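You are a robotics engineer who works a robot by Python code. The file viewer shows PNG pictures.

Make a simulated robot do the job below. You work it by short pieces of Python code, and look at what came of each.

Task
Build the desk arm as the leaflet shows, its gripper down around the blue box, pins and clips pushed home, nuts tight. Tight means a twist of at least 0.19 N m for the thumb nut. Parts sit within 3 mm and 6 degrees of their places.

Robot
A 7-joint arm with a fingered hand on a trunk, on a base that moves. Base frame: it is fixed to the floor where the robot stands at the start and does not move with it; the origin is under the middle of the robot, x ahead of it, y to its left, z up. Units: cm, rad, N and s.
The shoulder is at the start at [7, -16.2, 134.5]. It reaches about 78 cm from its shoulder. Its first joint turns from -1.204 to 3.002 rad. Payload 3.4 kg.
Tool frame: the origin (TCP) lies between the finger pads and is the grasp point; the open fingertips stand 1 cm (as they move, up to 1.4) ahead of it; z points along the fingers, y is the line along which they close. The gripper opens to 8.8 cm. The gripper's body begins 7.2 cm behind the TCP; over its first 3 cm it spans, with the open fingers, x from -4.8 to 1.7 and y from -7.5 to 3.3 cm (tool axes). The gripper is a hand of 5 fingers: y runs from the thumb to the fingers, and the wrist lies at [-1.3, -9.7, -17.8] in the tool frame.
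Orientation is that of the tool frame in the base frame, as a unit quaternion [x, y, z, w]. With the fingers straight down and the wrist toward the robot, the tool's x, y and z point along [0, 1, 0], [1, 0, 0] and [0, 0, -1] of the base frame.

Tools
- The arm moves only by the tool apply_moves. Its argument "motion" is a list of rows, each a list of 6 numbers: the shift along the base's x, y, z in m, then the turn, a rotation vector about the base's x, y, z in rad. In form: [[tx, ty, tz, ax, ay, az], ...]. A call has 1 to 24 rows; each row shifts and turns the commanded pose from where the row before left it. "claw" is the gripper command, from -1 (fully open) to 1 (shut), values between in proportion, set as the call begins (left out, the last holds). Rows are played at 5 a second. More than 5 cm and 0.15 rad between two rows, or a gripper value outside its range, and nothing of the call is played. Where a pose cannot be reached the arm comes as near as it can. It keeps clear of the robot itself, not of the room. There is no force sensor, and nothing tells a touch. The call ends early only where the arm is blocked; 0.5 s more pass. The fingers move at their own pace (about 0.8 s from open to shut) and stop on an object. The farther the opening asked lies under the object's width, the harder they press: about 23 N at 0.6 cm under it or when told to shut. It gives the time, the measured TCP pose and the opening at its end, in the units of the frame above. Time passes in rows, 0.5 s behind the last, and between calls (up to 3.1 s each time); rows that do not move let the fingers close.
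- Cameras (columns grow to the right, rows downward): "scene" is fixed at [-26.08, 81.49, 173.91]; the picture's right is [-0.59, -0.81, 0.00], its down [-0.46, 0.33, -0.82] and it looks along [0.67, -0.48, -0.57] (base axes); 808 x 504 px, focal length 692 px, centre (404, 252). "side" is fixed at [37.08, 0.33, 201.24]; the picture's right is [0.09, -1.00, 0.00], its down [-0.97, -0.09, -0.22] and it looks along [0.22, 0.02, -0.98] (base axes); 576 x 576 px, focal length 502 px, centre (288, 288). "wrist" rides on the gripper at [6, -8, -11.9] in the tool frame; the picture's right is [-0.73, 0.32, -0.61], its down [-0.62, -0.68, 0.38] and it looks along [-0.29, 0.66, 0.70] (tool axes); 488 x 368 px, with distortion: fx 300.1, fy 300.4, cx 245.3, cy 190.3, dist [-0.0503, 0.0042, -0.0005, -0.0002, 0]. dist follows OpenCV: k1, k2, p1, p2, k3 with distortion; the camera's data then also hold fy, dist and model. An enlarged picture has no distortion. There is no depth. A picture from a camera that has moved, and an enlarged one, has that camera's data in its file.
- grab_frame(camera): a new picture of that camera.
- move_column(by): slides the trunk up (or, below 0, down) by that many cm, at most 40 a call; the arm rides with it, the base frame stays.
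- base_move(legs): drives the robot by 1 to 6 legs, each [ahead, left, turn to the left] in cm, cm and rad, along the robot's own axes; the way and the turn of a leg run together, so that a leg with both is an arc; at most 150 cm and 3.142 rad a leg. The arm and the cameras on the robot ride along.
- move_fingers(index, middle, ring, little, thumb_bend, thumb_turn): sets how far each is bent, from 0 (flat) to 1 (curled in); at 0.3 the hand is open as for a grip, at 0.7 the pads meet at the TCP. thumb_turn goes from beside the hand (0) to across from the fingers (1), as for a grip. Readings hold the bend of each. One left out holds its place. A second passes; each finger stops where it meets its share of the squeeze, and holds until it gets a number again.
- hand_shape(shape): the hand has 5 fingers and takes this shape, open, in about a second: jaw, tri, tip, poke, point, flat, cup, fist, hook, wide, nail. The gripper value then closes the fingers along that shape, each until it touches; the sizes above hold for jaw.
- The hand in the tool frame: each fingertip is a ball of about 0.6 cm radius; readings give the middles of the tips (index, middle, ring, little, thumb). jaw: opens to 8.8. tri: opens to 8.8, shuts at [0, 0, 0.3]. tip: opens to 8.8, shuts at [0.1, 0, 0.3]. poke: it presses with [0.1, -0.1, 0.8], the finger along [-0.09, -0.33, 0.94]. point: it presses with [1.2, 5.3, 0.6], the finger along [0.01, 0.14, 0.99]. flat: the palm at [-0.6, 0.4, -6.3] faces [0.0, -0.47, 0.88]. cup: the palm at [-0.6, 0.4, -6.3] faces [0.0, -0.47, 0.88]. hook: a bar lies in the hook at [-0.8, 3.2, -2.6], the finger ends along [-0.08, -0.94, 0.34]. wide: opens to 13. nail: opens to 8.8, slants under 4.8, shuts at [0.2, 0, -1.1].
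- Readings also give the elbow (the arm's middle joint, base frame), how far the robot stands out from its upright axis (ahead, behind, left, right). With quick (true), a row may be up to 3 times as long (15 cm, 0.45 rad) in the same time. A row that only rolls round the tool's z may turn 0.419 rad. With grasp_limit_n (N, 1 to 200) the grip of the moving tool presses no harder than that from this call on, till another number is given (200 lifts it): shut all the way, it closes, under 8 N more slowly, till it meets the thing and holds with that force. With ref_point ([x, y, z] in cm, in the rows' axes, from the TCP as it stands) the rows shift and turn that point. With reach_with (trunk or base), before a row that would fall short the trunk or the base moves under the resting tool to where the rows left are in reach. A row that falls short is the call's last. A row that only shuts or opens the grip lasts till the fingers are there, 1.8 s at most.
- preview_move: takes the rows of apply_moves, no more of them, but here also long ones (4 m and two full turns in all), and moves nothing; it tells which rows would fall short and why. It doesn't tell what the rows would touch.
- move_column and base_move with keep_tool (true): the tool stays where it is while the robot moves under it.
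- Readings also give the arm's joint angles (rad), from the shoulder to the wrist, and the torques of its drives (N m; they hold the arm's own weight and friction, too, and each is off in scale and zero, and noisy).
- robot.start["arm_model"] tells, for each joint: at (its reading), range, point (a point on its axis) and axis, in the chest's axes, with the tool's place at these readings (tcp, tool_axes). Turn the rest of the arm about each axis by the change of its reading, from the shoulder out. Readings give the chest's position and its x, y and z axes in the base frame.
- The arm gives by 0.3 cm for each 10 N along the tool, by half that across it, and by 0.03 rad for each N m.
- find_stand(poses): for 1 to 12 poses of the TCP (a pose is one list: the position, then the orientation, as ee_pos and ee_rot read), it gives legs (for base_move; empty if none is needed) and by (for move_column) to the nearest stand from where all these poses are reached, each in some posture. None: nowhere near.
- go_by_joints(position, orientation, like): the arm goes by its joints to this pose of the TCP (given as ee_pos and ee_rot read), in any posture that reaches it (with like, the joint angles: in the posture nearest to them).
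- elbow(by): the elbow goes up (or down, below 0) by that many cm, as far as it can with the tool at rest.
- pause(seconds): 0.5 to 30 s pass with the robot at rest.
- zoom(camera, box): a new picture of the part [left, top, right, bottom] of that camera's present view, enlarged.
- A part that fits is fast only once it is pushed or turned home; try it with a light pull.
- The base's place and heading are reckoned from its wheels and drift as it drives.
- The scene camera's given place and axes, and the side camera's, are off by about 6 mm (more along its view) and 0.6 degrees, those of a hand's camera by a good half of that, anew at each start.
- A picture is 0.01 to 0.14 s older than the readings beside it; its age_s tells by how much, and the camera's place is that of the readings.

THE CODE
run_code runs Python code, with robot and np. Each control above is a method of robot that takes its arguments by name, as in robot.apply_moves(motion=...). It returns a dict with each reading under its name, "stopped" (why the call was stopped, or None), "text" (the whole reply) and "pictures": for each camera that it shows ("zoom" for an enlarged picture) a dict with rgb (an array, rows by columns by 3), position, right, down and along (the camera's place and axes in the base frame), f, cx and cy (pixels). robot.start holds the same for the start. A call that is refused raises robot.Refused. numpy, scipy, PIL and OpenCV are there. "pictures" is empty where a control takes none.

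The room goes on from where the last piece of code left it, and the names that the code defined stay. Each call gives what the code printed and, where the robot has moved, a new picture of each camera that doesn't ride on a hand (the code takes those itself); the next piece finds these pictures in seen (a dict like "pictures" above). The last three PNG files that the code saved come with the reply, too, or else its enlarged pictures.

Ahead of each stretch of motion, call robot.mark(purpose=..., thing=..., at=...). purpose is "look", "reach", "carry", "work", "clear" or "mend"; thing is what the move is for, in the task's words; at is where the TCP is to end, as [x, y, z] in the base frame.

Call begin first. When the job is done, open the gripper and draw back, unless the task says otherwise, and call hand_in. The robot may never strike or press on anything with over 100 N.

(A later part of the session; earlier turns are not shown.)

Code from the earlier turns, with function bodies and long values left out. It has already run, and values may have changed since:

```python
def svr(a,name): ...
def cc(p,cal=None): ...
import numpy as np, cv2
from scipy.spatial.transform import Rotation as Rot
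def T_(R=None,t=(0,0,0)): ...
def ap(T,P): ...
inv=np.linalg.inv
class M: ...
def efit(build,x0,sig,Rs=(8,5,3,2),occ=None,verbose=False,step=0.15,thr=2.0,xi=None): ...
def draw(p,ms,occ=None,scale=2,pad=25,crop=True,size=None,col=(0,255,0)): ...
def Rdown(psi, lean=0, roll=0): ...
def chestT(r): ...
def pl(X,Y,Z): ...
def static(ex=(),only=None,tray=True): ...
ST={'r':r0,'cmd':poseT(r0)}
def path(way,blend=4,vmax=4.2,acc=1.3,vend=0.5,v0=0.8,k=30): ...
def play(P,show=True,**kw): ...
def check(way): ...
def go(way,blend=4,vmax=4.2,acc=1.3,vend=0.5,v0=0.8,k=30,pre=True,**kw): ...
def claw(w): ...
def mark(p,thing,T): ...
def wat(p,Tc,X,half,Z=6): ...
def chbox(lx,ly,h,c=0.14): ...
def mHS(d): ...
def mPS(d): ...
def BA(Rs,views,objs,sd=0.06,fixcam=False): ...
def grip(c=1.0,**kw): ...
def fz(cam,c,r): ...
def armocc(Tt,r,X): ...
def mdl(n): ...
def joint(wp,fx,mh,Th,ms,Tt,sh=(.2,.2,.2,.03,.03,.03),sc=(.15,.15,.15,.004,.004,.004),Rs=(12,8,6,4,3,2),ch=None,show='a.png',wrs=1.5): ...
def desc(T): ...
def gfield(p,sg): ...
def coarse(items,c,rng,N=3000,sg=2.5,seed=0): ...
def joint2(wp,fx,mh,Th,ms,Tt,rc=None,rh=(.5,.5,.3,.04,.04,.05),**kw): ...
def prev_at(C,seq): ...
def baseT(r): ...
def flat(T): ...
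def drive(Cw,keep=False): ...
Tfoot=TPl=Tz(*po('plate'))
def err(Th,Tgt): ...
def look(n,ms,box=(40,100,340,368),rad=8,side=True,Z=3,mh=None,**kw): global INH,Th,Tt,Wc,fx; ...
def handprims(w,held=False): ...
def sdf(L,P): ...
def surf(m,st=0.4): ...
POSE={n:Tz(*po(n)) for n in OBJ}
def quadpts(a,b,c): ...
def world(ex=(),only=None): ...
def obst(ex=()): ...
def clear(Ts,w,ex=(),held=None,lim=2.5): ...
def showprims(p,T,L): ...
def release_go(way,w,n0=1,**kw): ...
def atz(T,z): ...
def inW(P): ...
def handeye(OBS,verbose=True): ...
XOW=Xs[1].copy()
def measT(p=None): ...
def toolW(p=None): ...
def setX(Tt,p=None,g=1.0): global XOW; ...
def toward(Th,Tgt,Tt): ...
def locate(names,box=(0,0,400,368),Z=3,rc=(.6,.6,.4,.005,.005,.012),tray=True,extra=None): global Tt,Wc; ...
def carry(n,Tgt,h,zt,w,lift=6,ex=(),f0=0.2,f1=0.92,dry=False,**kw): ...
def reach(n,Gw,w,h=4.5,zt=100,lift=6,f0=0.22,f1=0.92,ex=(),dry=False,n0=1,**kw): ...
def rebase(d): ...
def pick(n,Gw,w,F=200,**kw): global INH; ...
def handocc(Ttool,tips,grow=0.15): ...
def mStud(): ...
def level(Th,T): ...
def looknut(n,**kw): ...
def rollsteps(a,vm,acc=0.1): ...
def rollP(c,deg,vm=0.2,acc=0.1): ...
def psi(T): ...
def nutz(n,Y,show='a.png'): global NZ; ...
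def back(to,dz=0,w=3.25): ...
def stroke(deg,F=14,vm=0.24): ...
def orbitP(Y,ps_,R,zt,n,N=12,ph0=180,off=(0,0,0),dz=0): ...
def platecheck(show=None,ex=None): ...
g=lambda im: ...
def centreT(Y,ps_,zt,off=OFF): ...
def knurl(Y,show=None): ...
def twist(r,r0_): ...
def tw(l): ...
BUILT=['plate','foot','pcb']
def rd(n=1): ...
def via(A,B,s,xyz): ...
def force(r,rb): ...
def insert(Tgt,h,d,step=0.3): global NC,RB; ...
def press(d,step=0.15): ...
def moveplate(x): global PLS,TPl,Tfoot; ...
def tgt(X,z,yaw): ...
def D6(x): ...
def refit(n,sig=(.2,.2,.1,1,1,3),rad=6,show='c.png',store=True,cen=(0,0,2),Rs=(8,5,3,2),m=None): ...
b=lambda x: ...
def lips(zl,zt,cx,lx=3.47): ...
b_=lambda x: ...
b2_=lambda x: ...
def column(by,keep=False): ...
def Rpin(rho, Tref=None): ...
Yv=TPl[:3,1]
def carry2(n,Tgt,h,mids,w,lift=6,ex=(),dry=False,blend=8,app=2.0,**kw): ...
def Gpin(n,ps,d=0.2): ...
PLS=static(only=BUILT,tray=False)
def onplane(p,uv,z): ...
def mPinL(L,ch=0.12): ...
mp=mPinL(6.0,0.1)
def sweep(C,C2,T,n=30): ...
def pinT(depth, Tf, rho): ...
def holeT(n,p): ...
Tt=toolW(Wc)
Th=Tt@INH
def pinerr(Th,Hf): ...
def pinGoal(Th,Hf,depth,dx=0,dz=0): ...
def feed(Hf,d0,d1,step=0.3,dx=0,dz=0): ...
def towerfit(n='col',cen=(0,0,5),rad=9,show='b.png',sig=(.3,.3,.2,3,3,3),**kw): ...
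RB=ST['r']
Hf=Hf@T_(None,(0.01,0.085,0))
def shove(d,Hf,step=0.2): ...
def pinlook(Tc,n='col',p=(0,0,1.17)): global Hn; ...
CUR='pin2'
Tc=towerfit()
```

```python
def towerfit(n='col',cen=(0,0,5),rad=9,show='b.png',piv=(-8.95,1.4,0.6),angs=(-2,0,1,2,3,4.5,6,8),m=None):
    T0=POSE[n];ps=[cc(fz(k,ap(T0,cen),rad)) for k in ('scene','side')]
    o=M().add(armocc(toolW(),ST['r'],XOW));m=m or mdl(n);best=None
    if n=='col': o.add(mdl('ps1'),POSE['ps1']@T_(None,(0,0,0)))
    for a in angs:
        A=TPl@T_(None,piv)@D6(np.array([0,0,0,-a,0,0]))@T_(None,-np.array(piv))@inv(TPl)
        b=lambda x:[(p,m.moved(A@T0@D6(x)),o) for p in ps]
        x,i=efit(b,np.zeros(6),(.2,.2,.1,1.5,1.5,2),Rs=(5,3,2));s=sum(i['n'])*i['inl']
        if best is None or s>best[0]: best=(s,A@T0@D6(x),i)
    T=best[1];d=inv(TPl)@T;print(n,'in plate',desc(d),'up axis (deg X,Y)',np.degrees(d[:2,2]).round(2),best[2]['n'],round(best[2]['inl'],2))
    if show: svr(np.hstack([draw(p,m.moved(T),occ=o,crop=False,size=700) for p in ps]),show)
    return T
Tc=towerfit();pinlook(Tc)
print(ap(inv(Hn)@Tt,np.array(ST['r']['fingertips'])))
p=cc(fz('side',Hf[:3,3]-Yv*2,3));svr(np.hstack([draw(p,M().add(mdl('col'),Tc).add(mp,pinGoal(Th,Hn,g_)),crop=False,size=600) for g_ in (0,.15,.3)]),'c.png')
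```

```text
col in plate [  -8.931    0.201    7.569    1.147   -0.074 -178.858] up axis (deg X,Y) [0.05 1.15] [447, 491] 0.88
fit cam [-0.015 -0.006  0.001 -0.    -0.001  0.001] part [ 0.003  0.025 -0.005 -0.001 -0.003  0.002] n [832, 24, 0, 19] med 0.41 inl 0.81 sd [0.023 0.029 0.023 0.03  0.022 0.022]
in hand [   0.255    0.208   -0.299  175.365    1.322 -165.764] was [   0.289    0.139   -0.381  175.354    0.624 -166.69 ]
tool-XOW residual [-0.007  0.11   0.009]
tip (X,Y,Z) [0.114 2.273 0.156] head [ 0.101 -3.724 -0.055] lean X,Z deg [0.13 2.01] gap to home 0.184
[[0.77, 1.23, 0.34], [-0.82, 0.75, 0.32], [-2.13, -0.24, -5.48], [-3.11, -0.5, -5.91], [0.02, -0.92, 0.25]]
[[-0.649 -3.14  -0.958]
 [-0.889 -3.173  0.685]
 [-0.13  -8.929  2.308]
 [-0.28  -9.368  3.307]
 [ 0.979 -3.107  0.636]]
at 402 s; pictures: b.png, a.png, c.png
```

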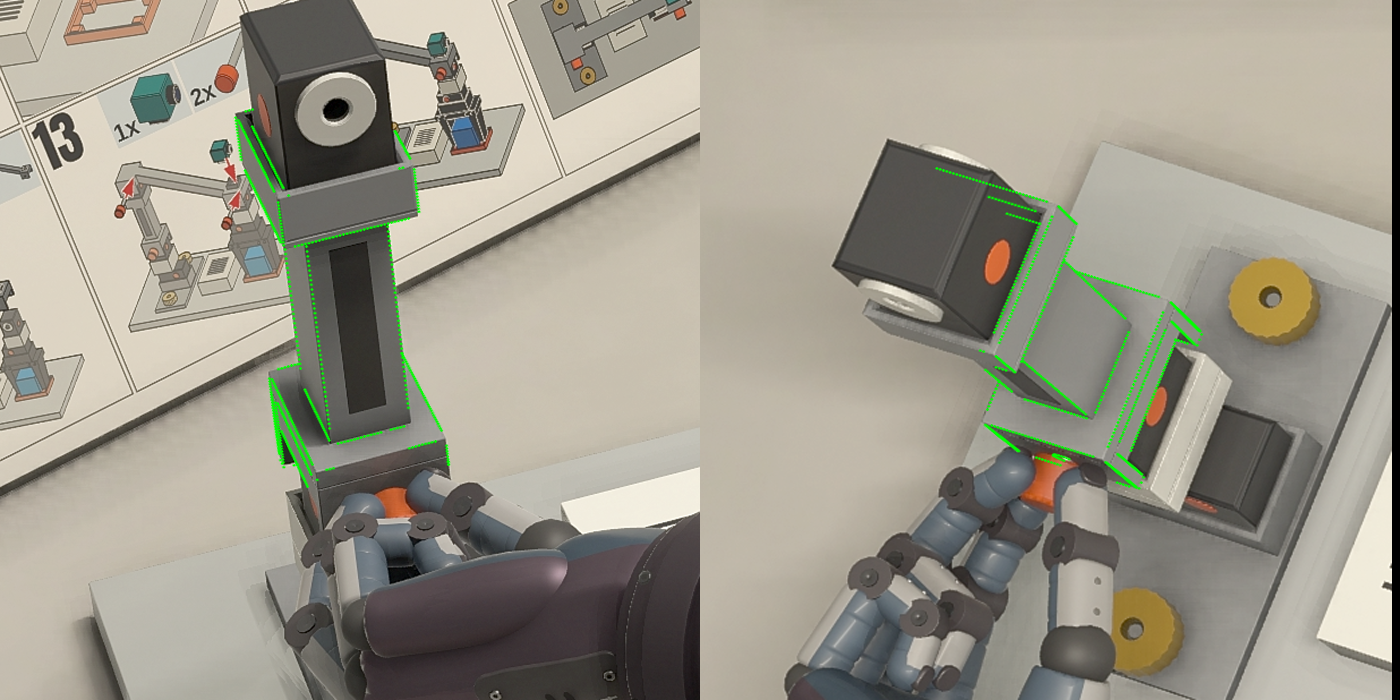

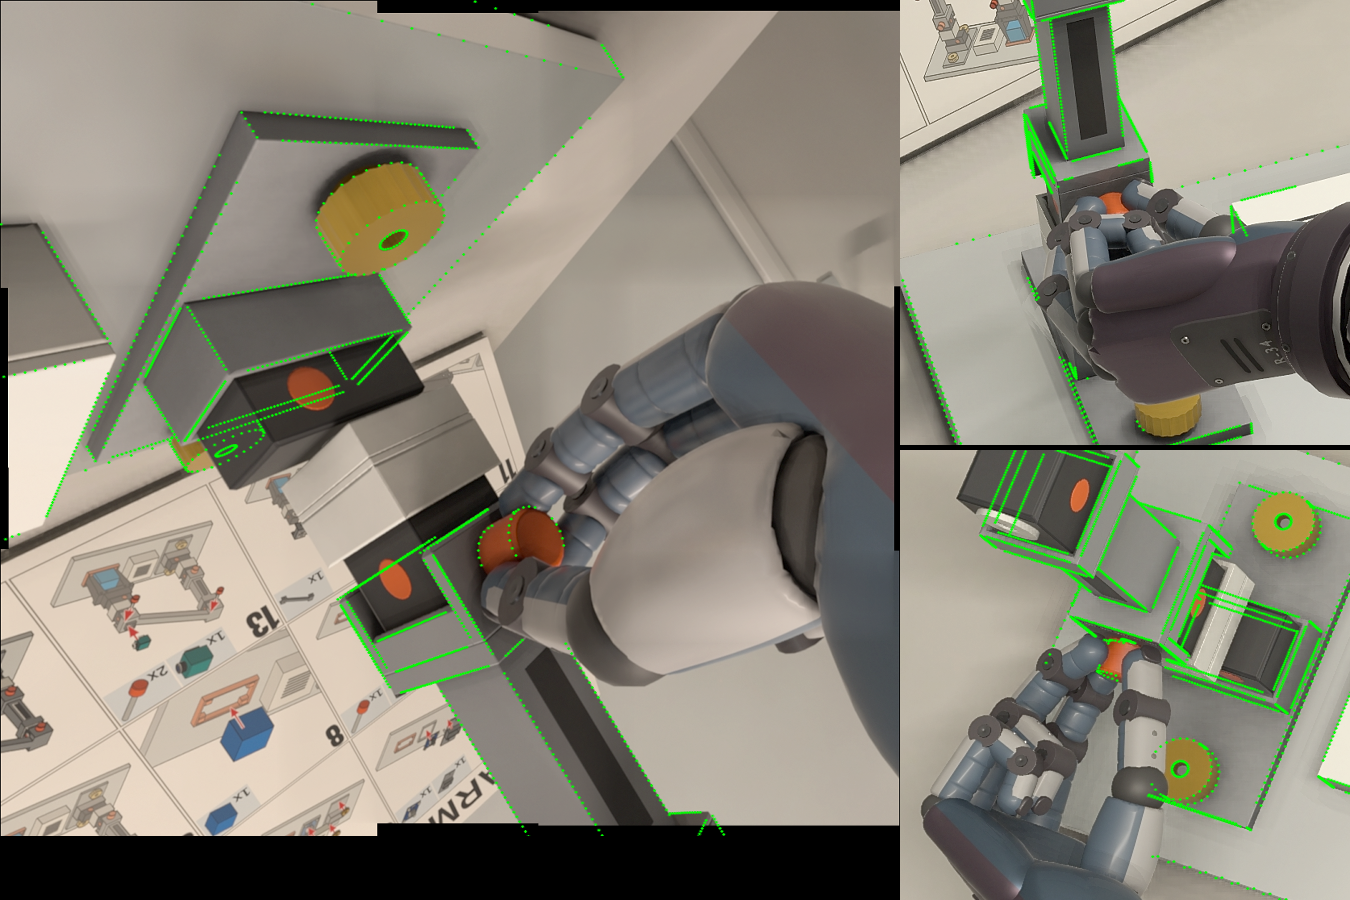

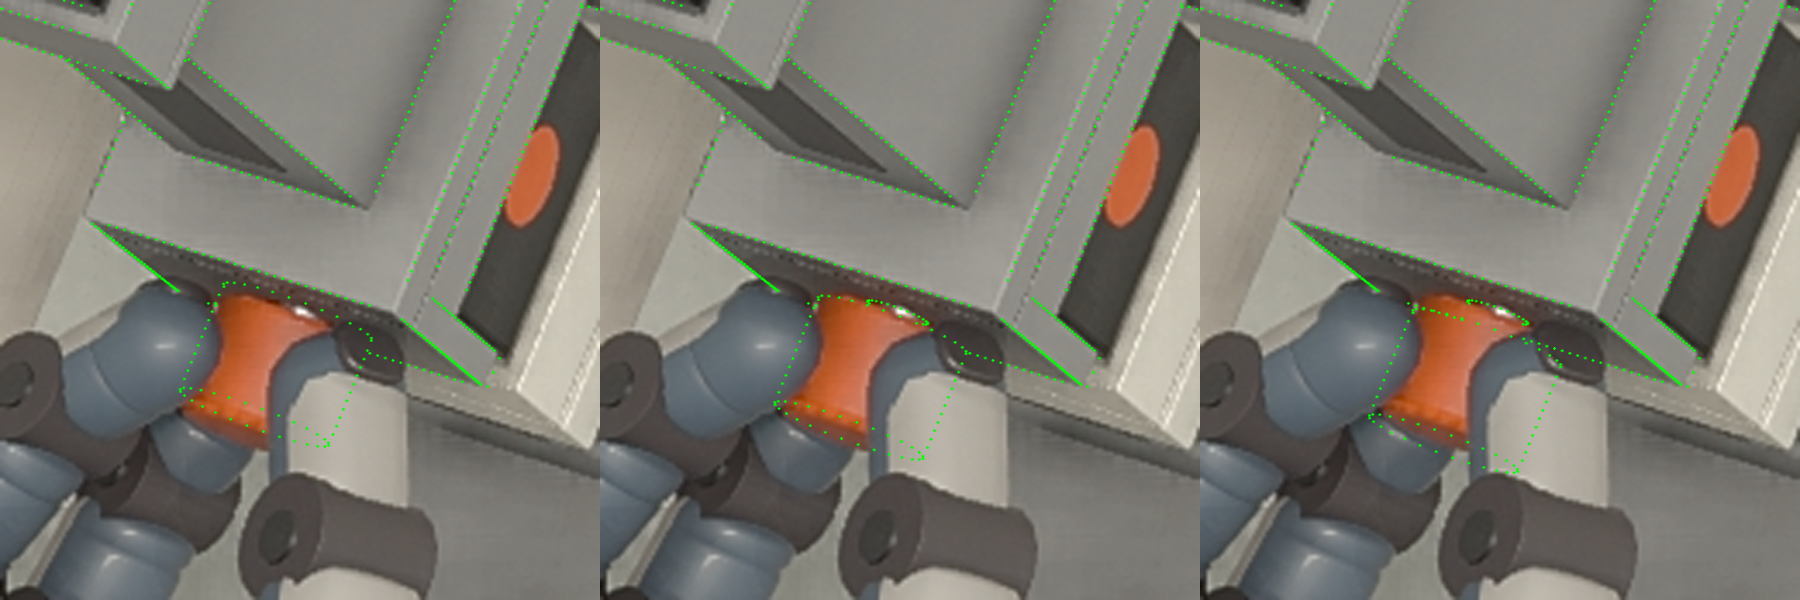

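```python
Hf0=holeT('col',(0,0,1.17))@T_(None,(0.01,0.085,0))
def sqT(Hf,roll,lean=0,yc=-0.66):
    R=Hf[:3,:3]@TPl[:3,:3].T@Rdown(psi(TPl@D6(np.zeros(6))) ,lean,roll)
    return T_(R,Hf[:3,3]+Hf[:3,1]*yc-R[:,2]*0.33)
SQ=sqT(Hf0,45);print(psi(TPl),(TPl[:3,:3].T@SQ[:3,:3]).round(2))
clear([SQ@T_(None,(0,0,-h)) for h in np.arange(0,6,.5)],7.8,['pin2'],lim=4)
cw=inv(XOW)@ST['cmd'];C=inv(XOW)@chestT(ST['r'])
back=T_(None,-Yv*4.5)@cw;S0=SQ@T_(None,(0,0,-4.0));S1=SQ@T_(None,(0,0,-6.0))
print(np.degrees(np.linalg.norm(Rot.from_matrix(SQ[:3,:3]@cw[:3,:3].T).as_rotvec())))
for nm,mid in (('direct',via(back,S1,.5,pl(-4,-9,14))),('down45',T_(Rdown(45,0,-15),pl(-4,-9,14))),('down60',T_(Rdown(55,0,-30),pl(-4,-9,14))),('down30',T_(Rdown(35,15,-10),pl(-3,-8,14))),('down20',T_(Rdown(35,-15,-10),pl(-3,-9,14)))):
    way=[back,mid,S1,S0,SQ];P=path([cw]+way[:-1],5,4.4,1.3,.6)
    print(nm,desc(mid).round(0),prev_at(C,way)[:160]);clear(P[3:],7.8,['pin2'],lim=3)
```

```text
-13.4459132113827 [[-0.71  0.   -0.71]
 [-0.    1.    0.  ]
 [ 0.71  0.   -0.71]]
clearance {'ps1': (3.47, 0), 'ps2': (1.34, 2), 'cp2': (1.75, 0), 'col': (0.97, 2)} of 12
167.4911336604181
direct [ 54.  39. 101. 156.  26. 122.] every row is in reach
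clearance {'ps1': (0.59, 12), 'col': (0.03, 12), 'ps2': (2.52, 20)} of 21
down45 [ 54.  39. 101. 180.  15. 135.] every row is in reach
clearance {'ps1': (0.16, 12), 'col': (-0.29, 12), 'ps2': (2.52, 21)} of 22
down60 [ 54.  39. 101. 180.  30. 145.] every row is in reach
clearance {'ps1': (-0.17, 13), 'col': (-0.61, 13), 'ps2': (2.52, 21)} of 22
down30 [ 54.  37. 101. 165.  10. 122.] every row is in reach
clearance {'col': (0.59, 13), 'ps1': (1.02, 13), 'ps2': (2.52, 20)} of 21
down20 [  53.   38.  101. -165.   10.  128.] would fall short: row 2, 3, 4, 5 (row 2: the arm would meet the robot's body; short by 2.9 cm and 0.663 rad; another posture of the arm reaches the last pose; w
clearance {'ps1': (0.34, 14), 'col': (-0.2, 14), 'ps2': (2.52, 22)} of 23
at 402 s; pictures: scene, side
```

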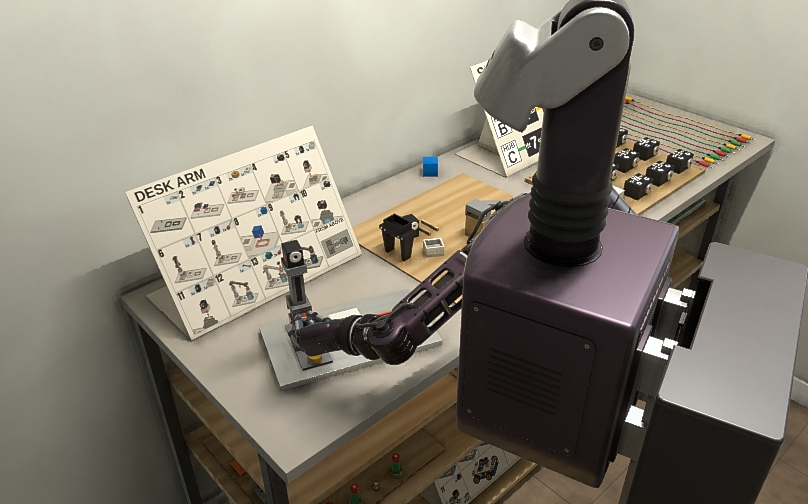

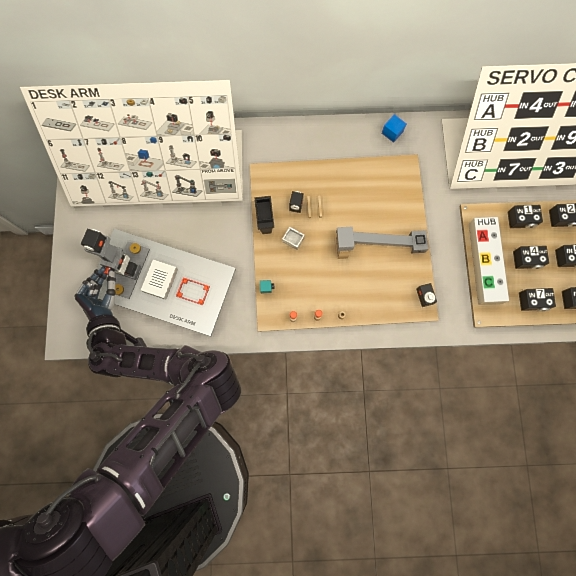

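```python
SQ=sqT(Hf0,48);Xv=TPl[:3,0];Zv=np.array([0,0,1.])
S0=SQ@T_(None,(0,0,-3.6));S1=T_(None,Xv*7.5+Zv*5-Yv*1.0)@SQ
for mp_ in ((0,-9,13),(1,-8,13),(-1,-10,13)):
    mid=via(back,S1,.55,pl(*mp_))
    way=[back,mid,S1,S0];P=path([cw]+way,5,4.4,1.3,.6)
    print(mp_,prev_at(C,way+[SQ])[:160]);clear(P[3:],7.8,['pin2'],lim=4)
    print([round(float(sdf(handprims(7.8),ap(inv(T),obst(['pin2'])['col'])).min()),1) for T in P])
```

```text
(0, -9, 13) every row is in reach
clearance {'col': (1.39, 21), 'ps2': (2.25, 21), 'cp2': (3.9, 21)} of 22
[2.0, 3.6, 5.2, 5.0, 4.7, 4.5, 4.4, 4.4, 4.4, 4.5, 4.8, 4.6, 4.7, 4.6, 4.2, 3.8, 3.8, 4.1, 4.5, 4.9, 5.1, 5.2, 3.6, 1.8, 1.4]
(1, -8, 13) every row is in reach
clearance {'col': (1.39, 21), 'ps2': (2.25, 21), 'cp2': (3.9, 21)} of 22
[2.0, 3.6, 5.2, 4.8, 4.4, 4.2, 4.0, 3.9, 3.8, 4.1, 4.3, 4.3, 4.7, 4.8, 4.4, 4.2, 4.4, 4.6, 4.9, 5.1, 5.2, 5.3, 3.6, 1.8, 1.4]
(-1, -10, 13) every row is in reach
clearance {'col': (1.39, 21), 'ps1': (3.82, 13), 'ps2': (2.25, 21), 'cp2': (3.9, 21)} of 22
[2.0, 3.6, 5.2, 5.2, 5.0, 4.9, 4.8, 4.8, 4.9, 5.0, 5.2, 5.1, 4.9, 4.6, 4.1, 3.5, 3.3, 3.6, 4.1, 4.6, 4.9, 5.1, 3.6, 1.8, 1.4]
at 402 s; pictures: scene, side
```

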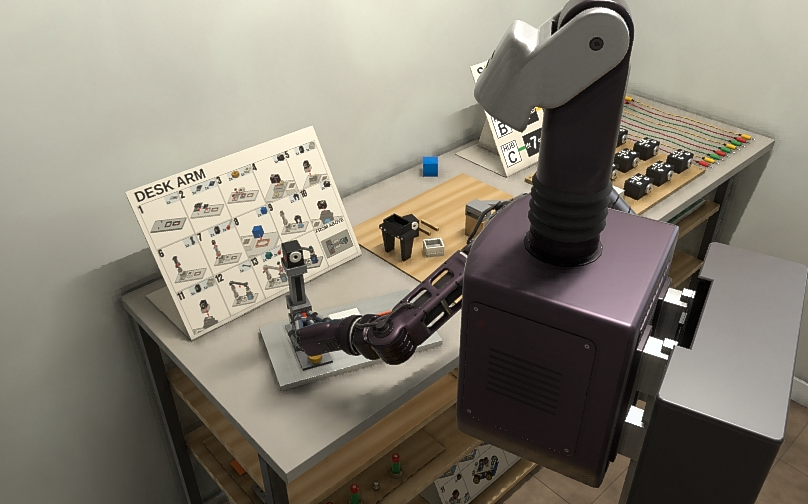

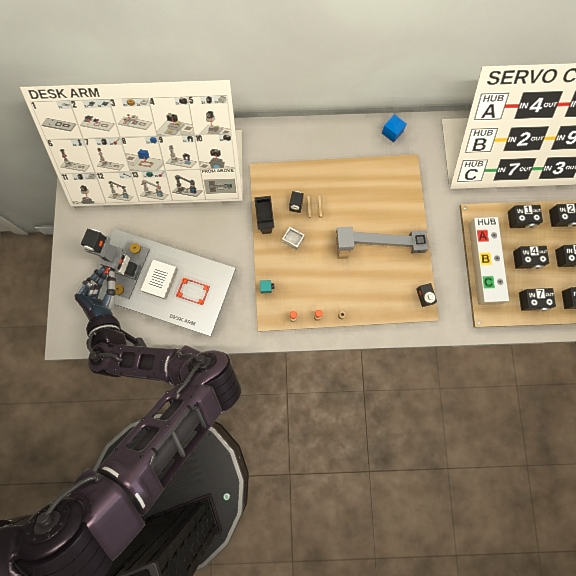

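```python
S0=SQ@T_(None,(0,0,-4.2));mid=via(back,S1,.55,pl(0.5,-8.5,13))
c=ST['cmd'];yr=XOW[:3,:3]@Yv;c1=T_(None,-yr*0.15)@c;c2=T_(None,-yr*0.28)@c
way=[XOW@T for T in (back,mid,S1,S0)]
mark('reach','pin',XOW@SQ)
if check(way):
    play([c1,c2]+path([c2]+way,5,4.4,1.2,.5),claw=claw(7.8),grasp_limit_n=200)
    Tc=towerfit()
    old=POSE['col'];POSE['col']=Tc;Hn=holeT('col',(0,0,1.17));POSE['col']=old
    svr(np.hstack([draw(cc(fz(k,Hn[:3,3]-Yv*2,3.5)),M().add(mdl('col'),Tc).add(mp,pinGoal(Th,Hn,.17)),crop=False,size=700) for k in ('scene','side')]),'c.png')
```

```text
preview: every row is in reach
t 408.5 stop None pos [62.53, 37.11, 98.01] w 7.76 q [0.401, 1.075, -0.88, 1.785, 0.098, -0.534, 2.197] elb [34.8, 6.15, 117.45]
  rows 27 meas-cmd [ 0.171 -0.325 -0.195] [ 0.    -0.001  0.003]
col in plate [  -8.933    0.063    7.54    -0.09    -0.028 -178.691] up axis (deg X,Y) [ 0.03 -0.09] [580, 565] 0.85
at 409 s; pictures: scene, side, b.png, c.png
```

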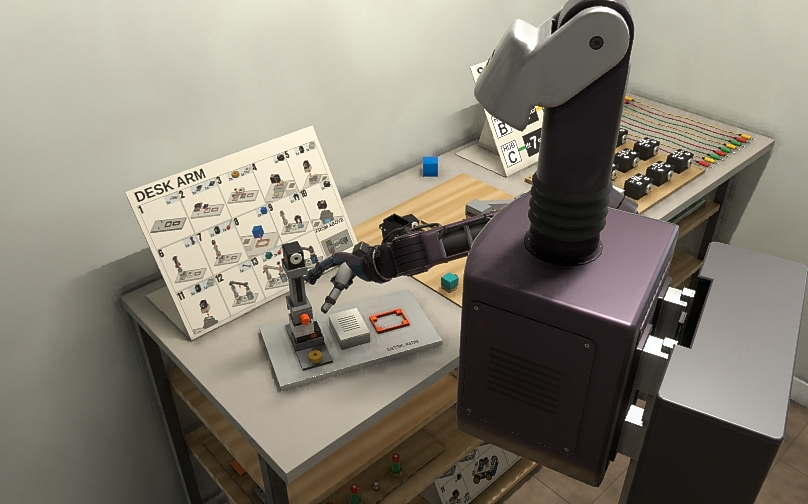

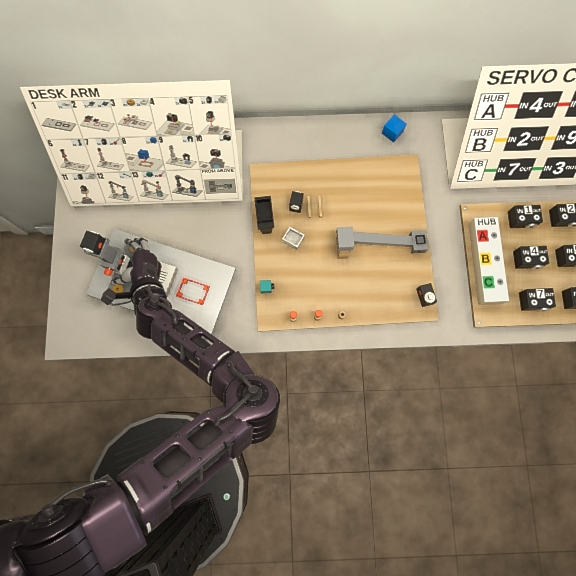

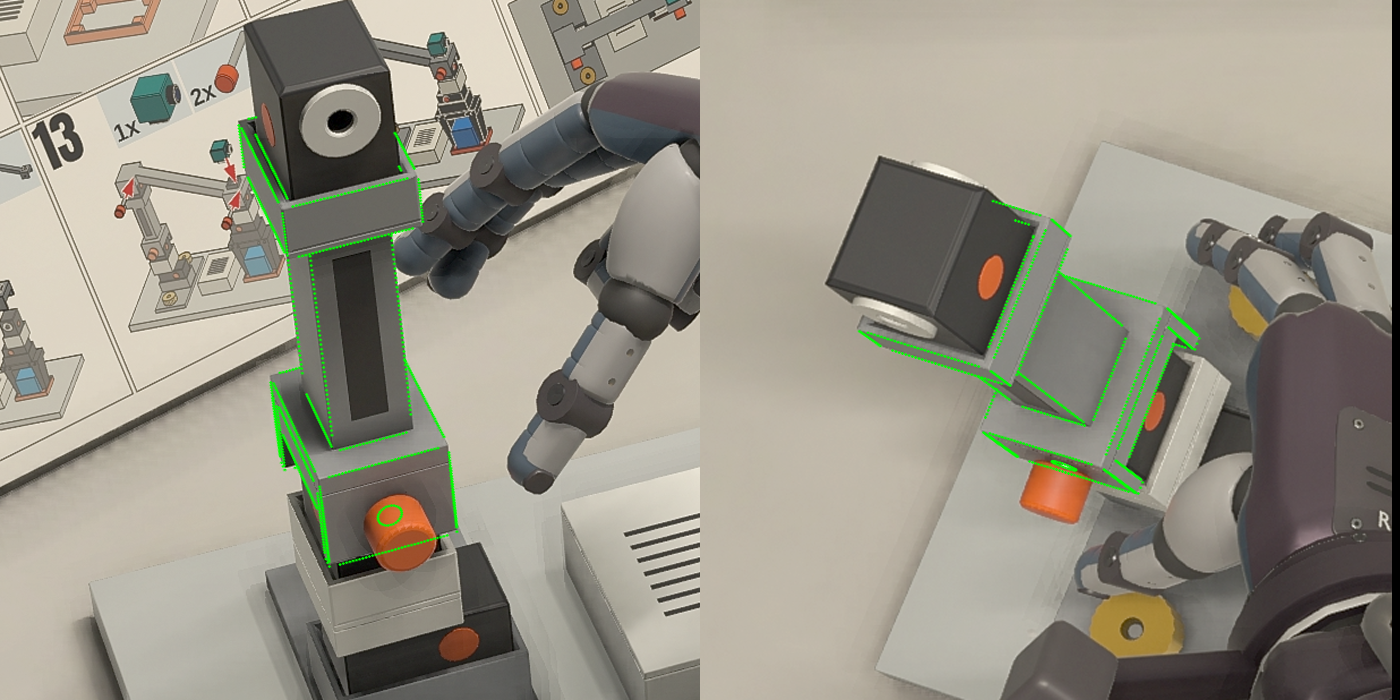

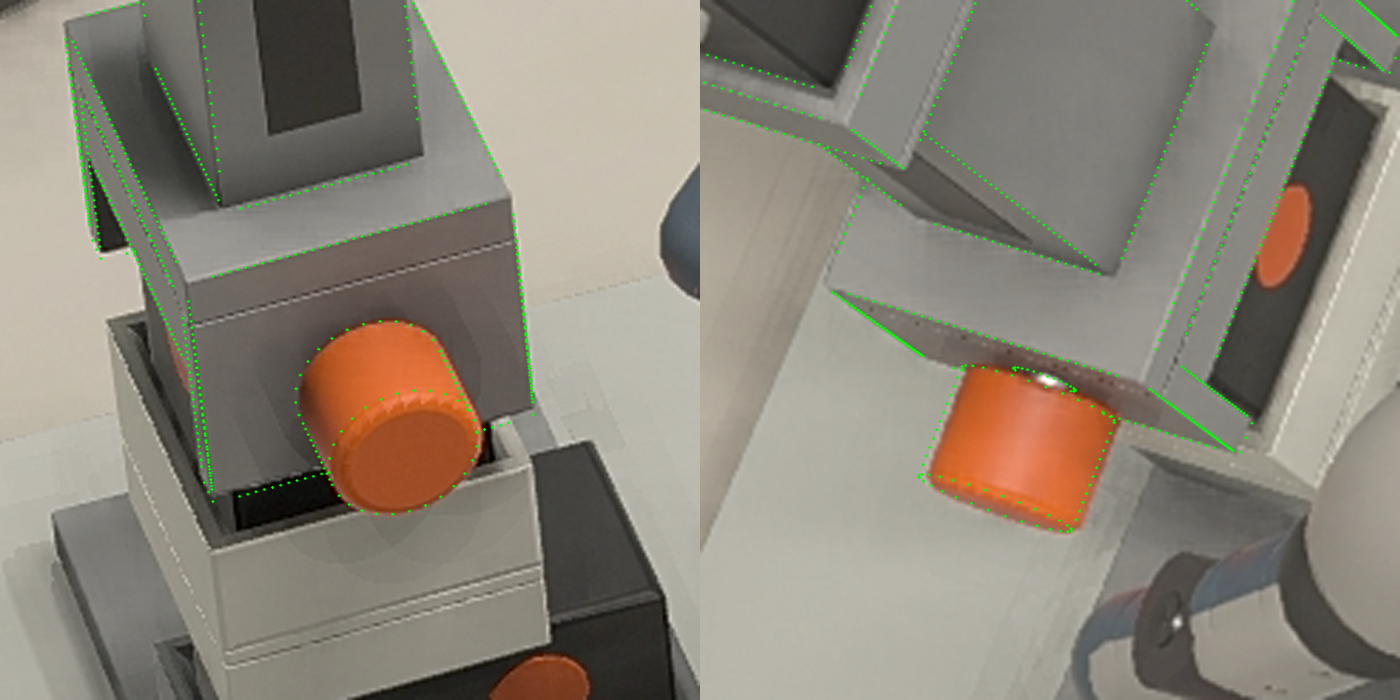

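```python
D=Tc@inv(POSE['col']);POSE['col']=Tc;POSE['ps1']=D@POSE['ps1'];POSE['ps2']=D@POSE['ps2']
POSE['pin2']=pinGoal(Th,Hn,.17);BUILT.append('pin2')
for n in ('hsA','cp2','ps1'): refit(n,sig=(.2,.2,.05,.5,.5,3),show=None)
PLS=static(only=BUILT,tray=False)
locate(BUILT,tray=False)
SQ=sqT(Hn,48,yc=-0.685)
N=toward(Tt,SQ,Tt);mark('work','pin',N)
go([N@T_(None,(0,0,-2.4)),N],blend=1.0,vmax=1.3,acc=.6,vend=.4)
locate(BUILT,tray=False)
print('tips in hole frame',ap(inv(Hn)@Tt,np.array(ST['r']['fingertips']))[[0,1,4]].round(2),'tcp',ap(inv(Hn),Tt[:3,3]).round(2))
```

```text
hsA shift [ 0.001  0.014 -0.001  0.049 -0.006 -0.073] sd [0.022 0.04  0.03  0.451 0.43  0.47 ] [87, 8] 0.99 in plate [  -8.05    -0.032    0.611   -0.097    0.47  -179.679]
cp2 shift [-0.002 -0.012  0.021 -0.41  -0.05  -0.111] sd [0.009 0.014 0.016 0.332 0.249 0.22 ] [175, 115] 0.88 in plate [-8.962 -0.012  4.257  0.086  0.233  0.891]
ps1 shift [-0.002  0.001  0.003 -0.006  0.045 -0.015] sd [0.015 0.018 0.012 0.281 0.244 0.19 ] [214, 245] 0.85 in plate [  -8.911    0.023   17.561   -0.066    0.173 -179.08 ]
fit cam [0.007 0.007 0.004 0.    0.    0.001] part [0. 0. 0. 0. 0. 0.] n [962] med 0.40 inl 0.82 sd [0. 0. 0. 0. 0. 0.]
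tool [ 62.344  37.888  98.216 179.805 -48.018  76.692] resid [ 0.035  0.048  0.039 -0.03   0.049 -0.082]
preview: every row is in reach
t 409.9 stop None pos [63.24, 40.33, 95.22] w 7.76 q [0.436, 0.941, -0.906, 1.663, 0.072, -0.511, 2.145] elb [35.35, 9.01, 114.81]
  rows 5 meas-cmd [ 0.329 -0.312 -0.225] [0.002 0.001 0.001]
fit cam [ 0.034 -0.    -0.015 -0.    -0.001  0.004] part [0. 0. 0. 0. 0. 0.] n [590] med 0.43 inl 0.80 sd [0. 0. 0. 0. 0. 0.]
tool [ 62.959  41.147  95.4   179.992 -48.157  77.754] resid [ 0.029  0.142  0.069  0.012 -0.002 -0.096]
tips in hole frame [[-0.61  3.93  0.37]
 [ 0.44  3.87 -0.6 ]
 [ 0.04 -5.12  0.09]] tcp [ 0.18 -0.6   0.17]
at 410 s; pictures: scene, side, a.png
```

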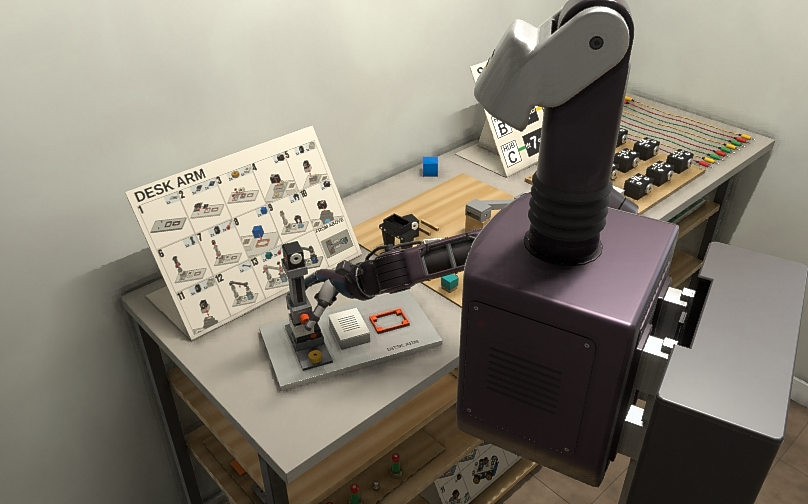

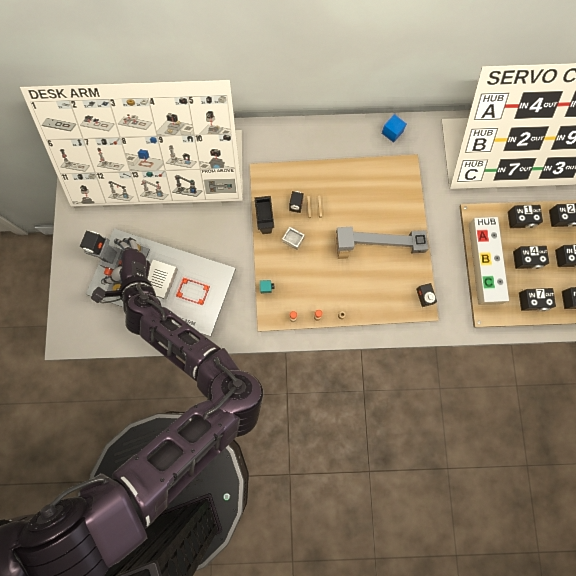

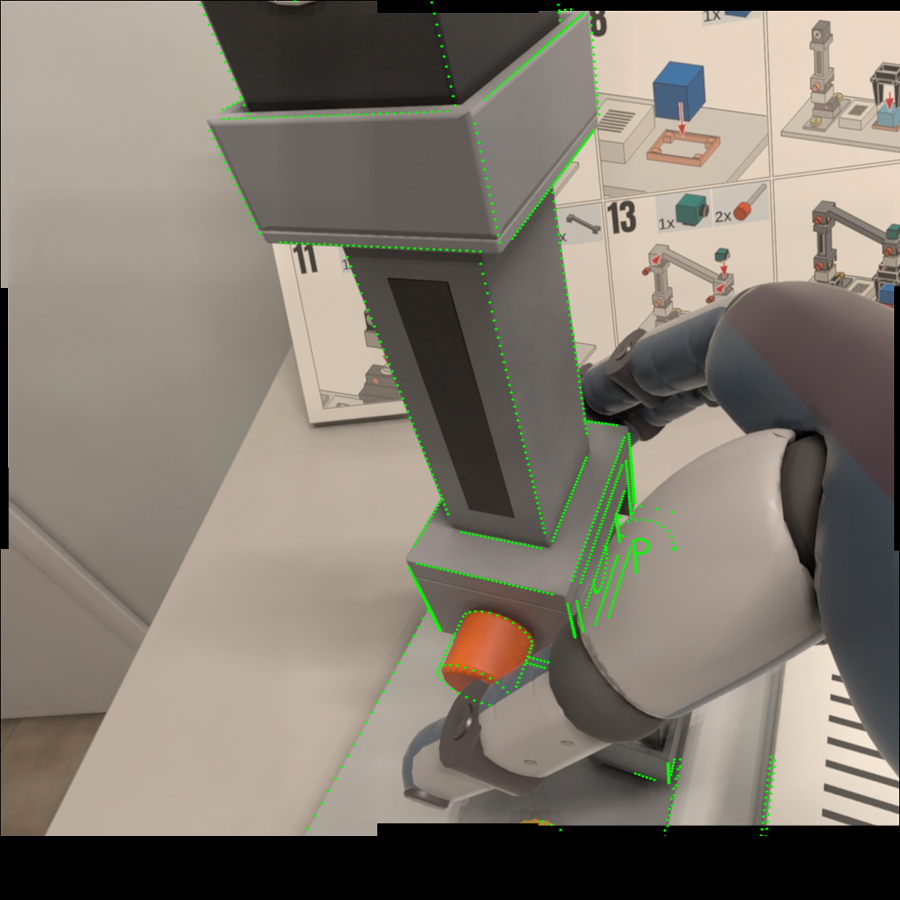

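```python
def pingap(n,Tn,p,g0=0.1,show='c.png',hand=True):
    old=POSE[n];POSE[n]=Tn;H=holeT(n,p);POSE[n]=old
    ps=[cc(fz(k,H[:3,3]-H[:3,1]*2.5,3.5)) for k in ('scene','side')];o=M().add(mdl(n),Tn)
    if hand: o.add(armocc(toolW(),ST['r'],XOW))
    R0=T_(H[:3,:3]@Rot.from_euler('x',90,degrees=True).as_matrix())
    mh=M();mh.cylinder((0,0,-1.2),(0,0,-0.13),0.788);mh.circle((0,0,0),0.63)
    b=lambda x:[(q,mh.moved(pinGoal(R0@D6(np.array([0,0,0,.01,0,0])),H,x[0],x[1],x[2])),o) for q in ps]
    x,i=efit(b,[g0,0,0],[.2,.03,.03],Rs=(5,3,2),step=.08);print('pin gap',x.round(3),i['sd'].round(3),i['n'],round(i['inl'],2))
    if show: svr(np.hstack([cv2.resize(q['rgb'],(600,600),interpolation=cv2.INTER_CUBIC) for q in ps[1:]]+[draw(q,m,occ=oo,crop=False,size=600) for q,m,oo in b(x)]),show)
    return x[0],H
g,_=pingap('col',POSE['col'],(0,0,1.17),.17,None)
RB=ST['r'];r=grip(grasp_limit_n=5);force(r,RB)
Tc=towerfit(show=None);g,_=pingap('col',Tc,(0,0,1.17),.1,'a.png')
if abs(np.degrees((inv(TPl)@Tc)[1,2]))<2.5:
    r=grip(grasp_limit_n=200);force(r,RB)
    Tc=towerfit();g,_=pingap('col',Tc,(0,0,1.17),.05)
```

```text
pin gap [ 0.21   0.019 -0.012] [0.014 0.011 0.019] [69, 88] 0.73
t 411.8 stop None pos [63.23, 40.34, 95.22] w 5.57 q [0.436, 0.941, -0.906, 1.663, 0.072, -0.511, 2.145] elb [35.35, 9.01, 114.81]
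  tips [[0.72, 3.39, 0.3], [-0.7, 3.32, 0.31], [-2.06, -0.6, -5.09], [-2.95, -0.73, -5.6], [0.04, -3.46, 0.32]]
force on things (N) [-1.9 -2.3  1.4] moment [ 0.01 -0.03 -0.03]
col in plate [  -8.942    0.046    7.546   -0.133   -0.156 -178.809] up axis (deg X,Y) [ 0.16 -0.13] [555, 489] 0.83
pin gap [ 0.049  0.028 -0.018] [0.02  0.011 0.02 ] [49, 51] 0.82
t 415.5 stop None pos [63.22, 40.33, 95.21] w 5.29 q [0.436, 0.941, -0.906, 1.663, 0.072, -0.511, 2.145] elb [35.35, 9.01, 114.81]
  tips [[0.63, 3.28, 0.38], [-0.71, 3.34, 0.28], [-2.2, -0.43, -5.37], [-3.13, -0.43, -5.75], [0.05, -3.34, 0.32]]
force on things (N) [-1.8 -2.5  2.1] moment [ 0.02 -0.01 -0.04]
col in plate [  -8.947    0.081    7.546   -0.148   -0.056 -178.728] up axis (deg X,Y) [ 0.06 -0.15] [553, 488] 0.84
pin gap [ 0.052  0.032 -0.015] [0.02  0.012 0.02 ] [44, 48] 0.86
at 415 s; pictures: scene, side, a.png, b.png, c.png
```

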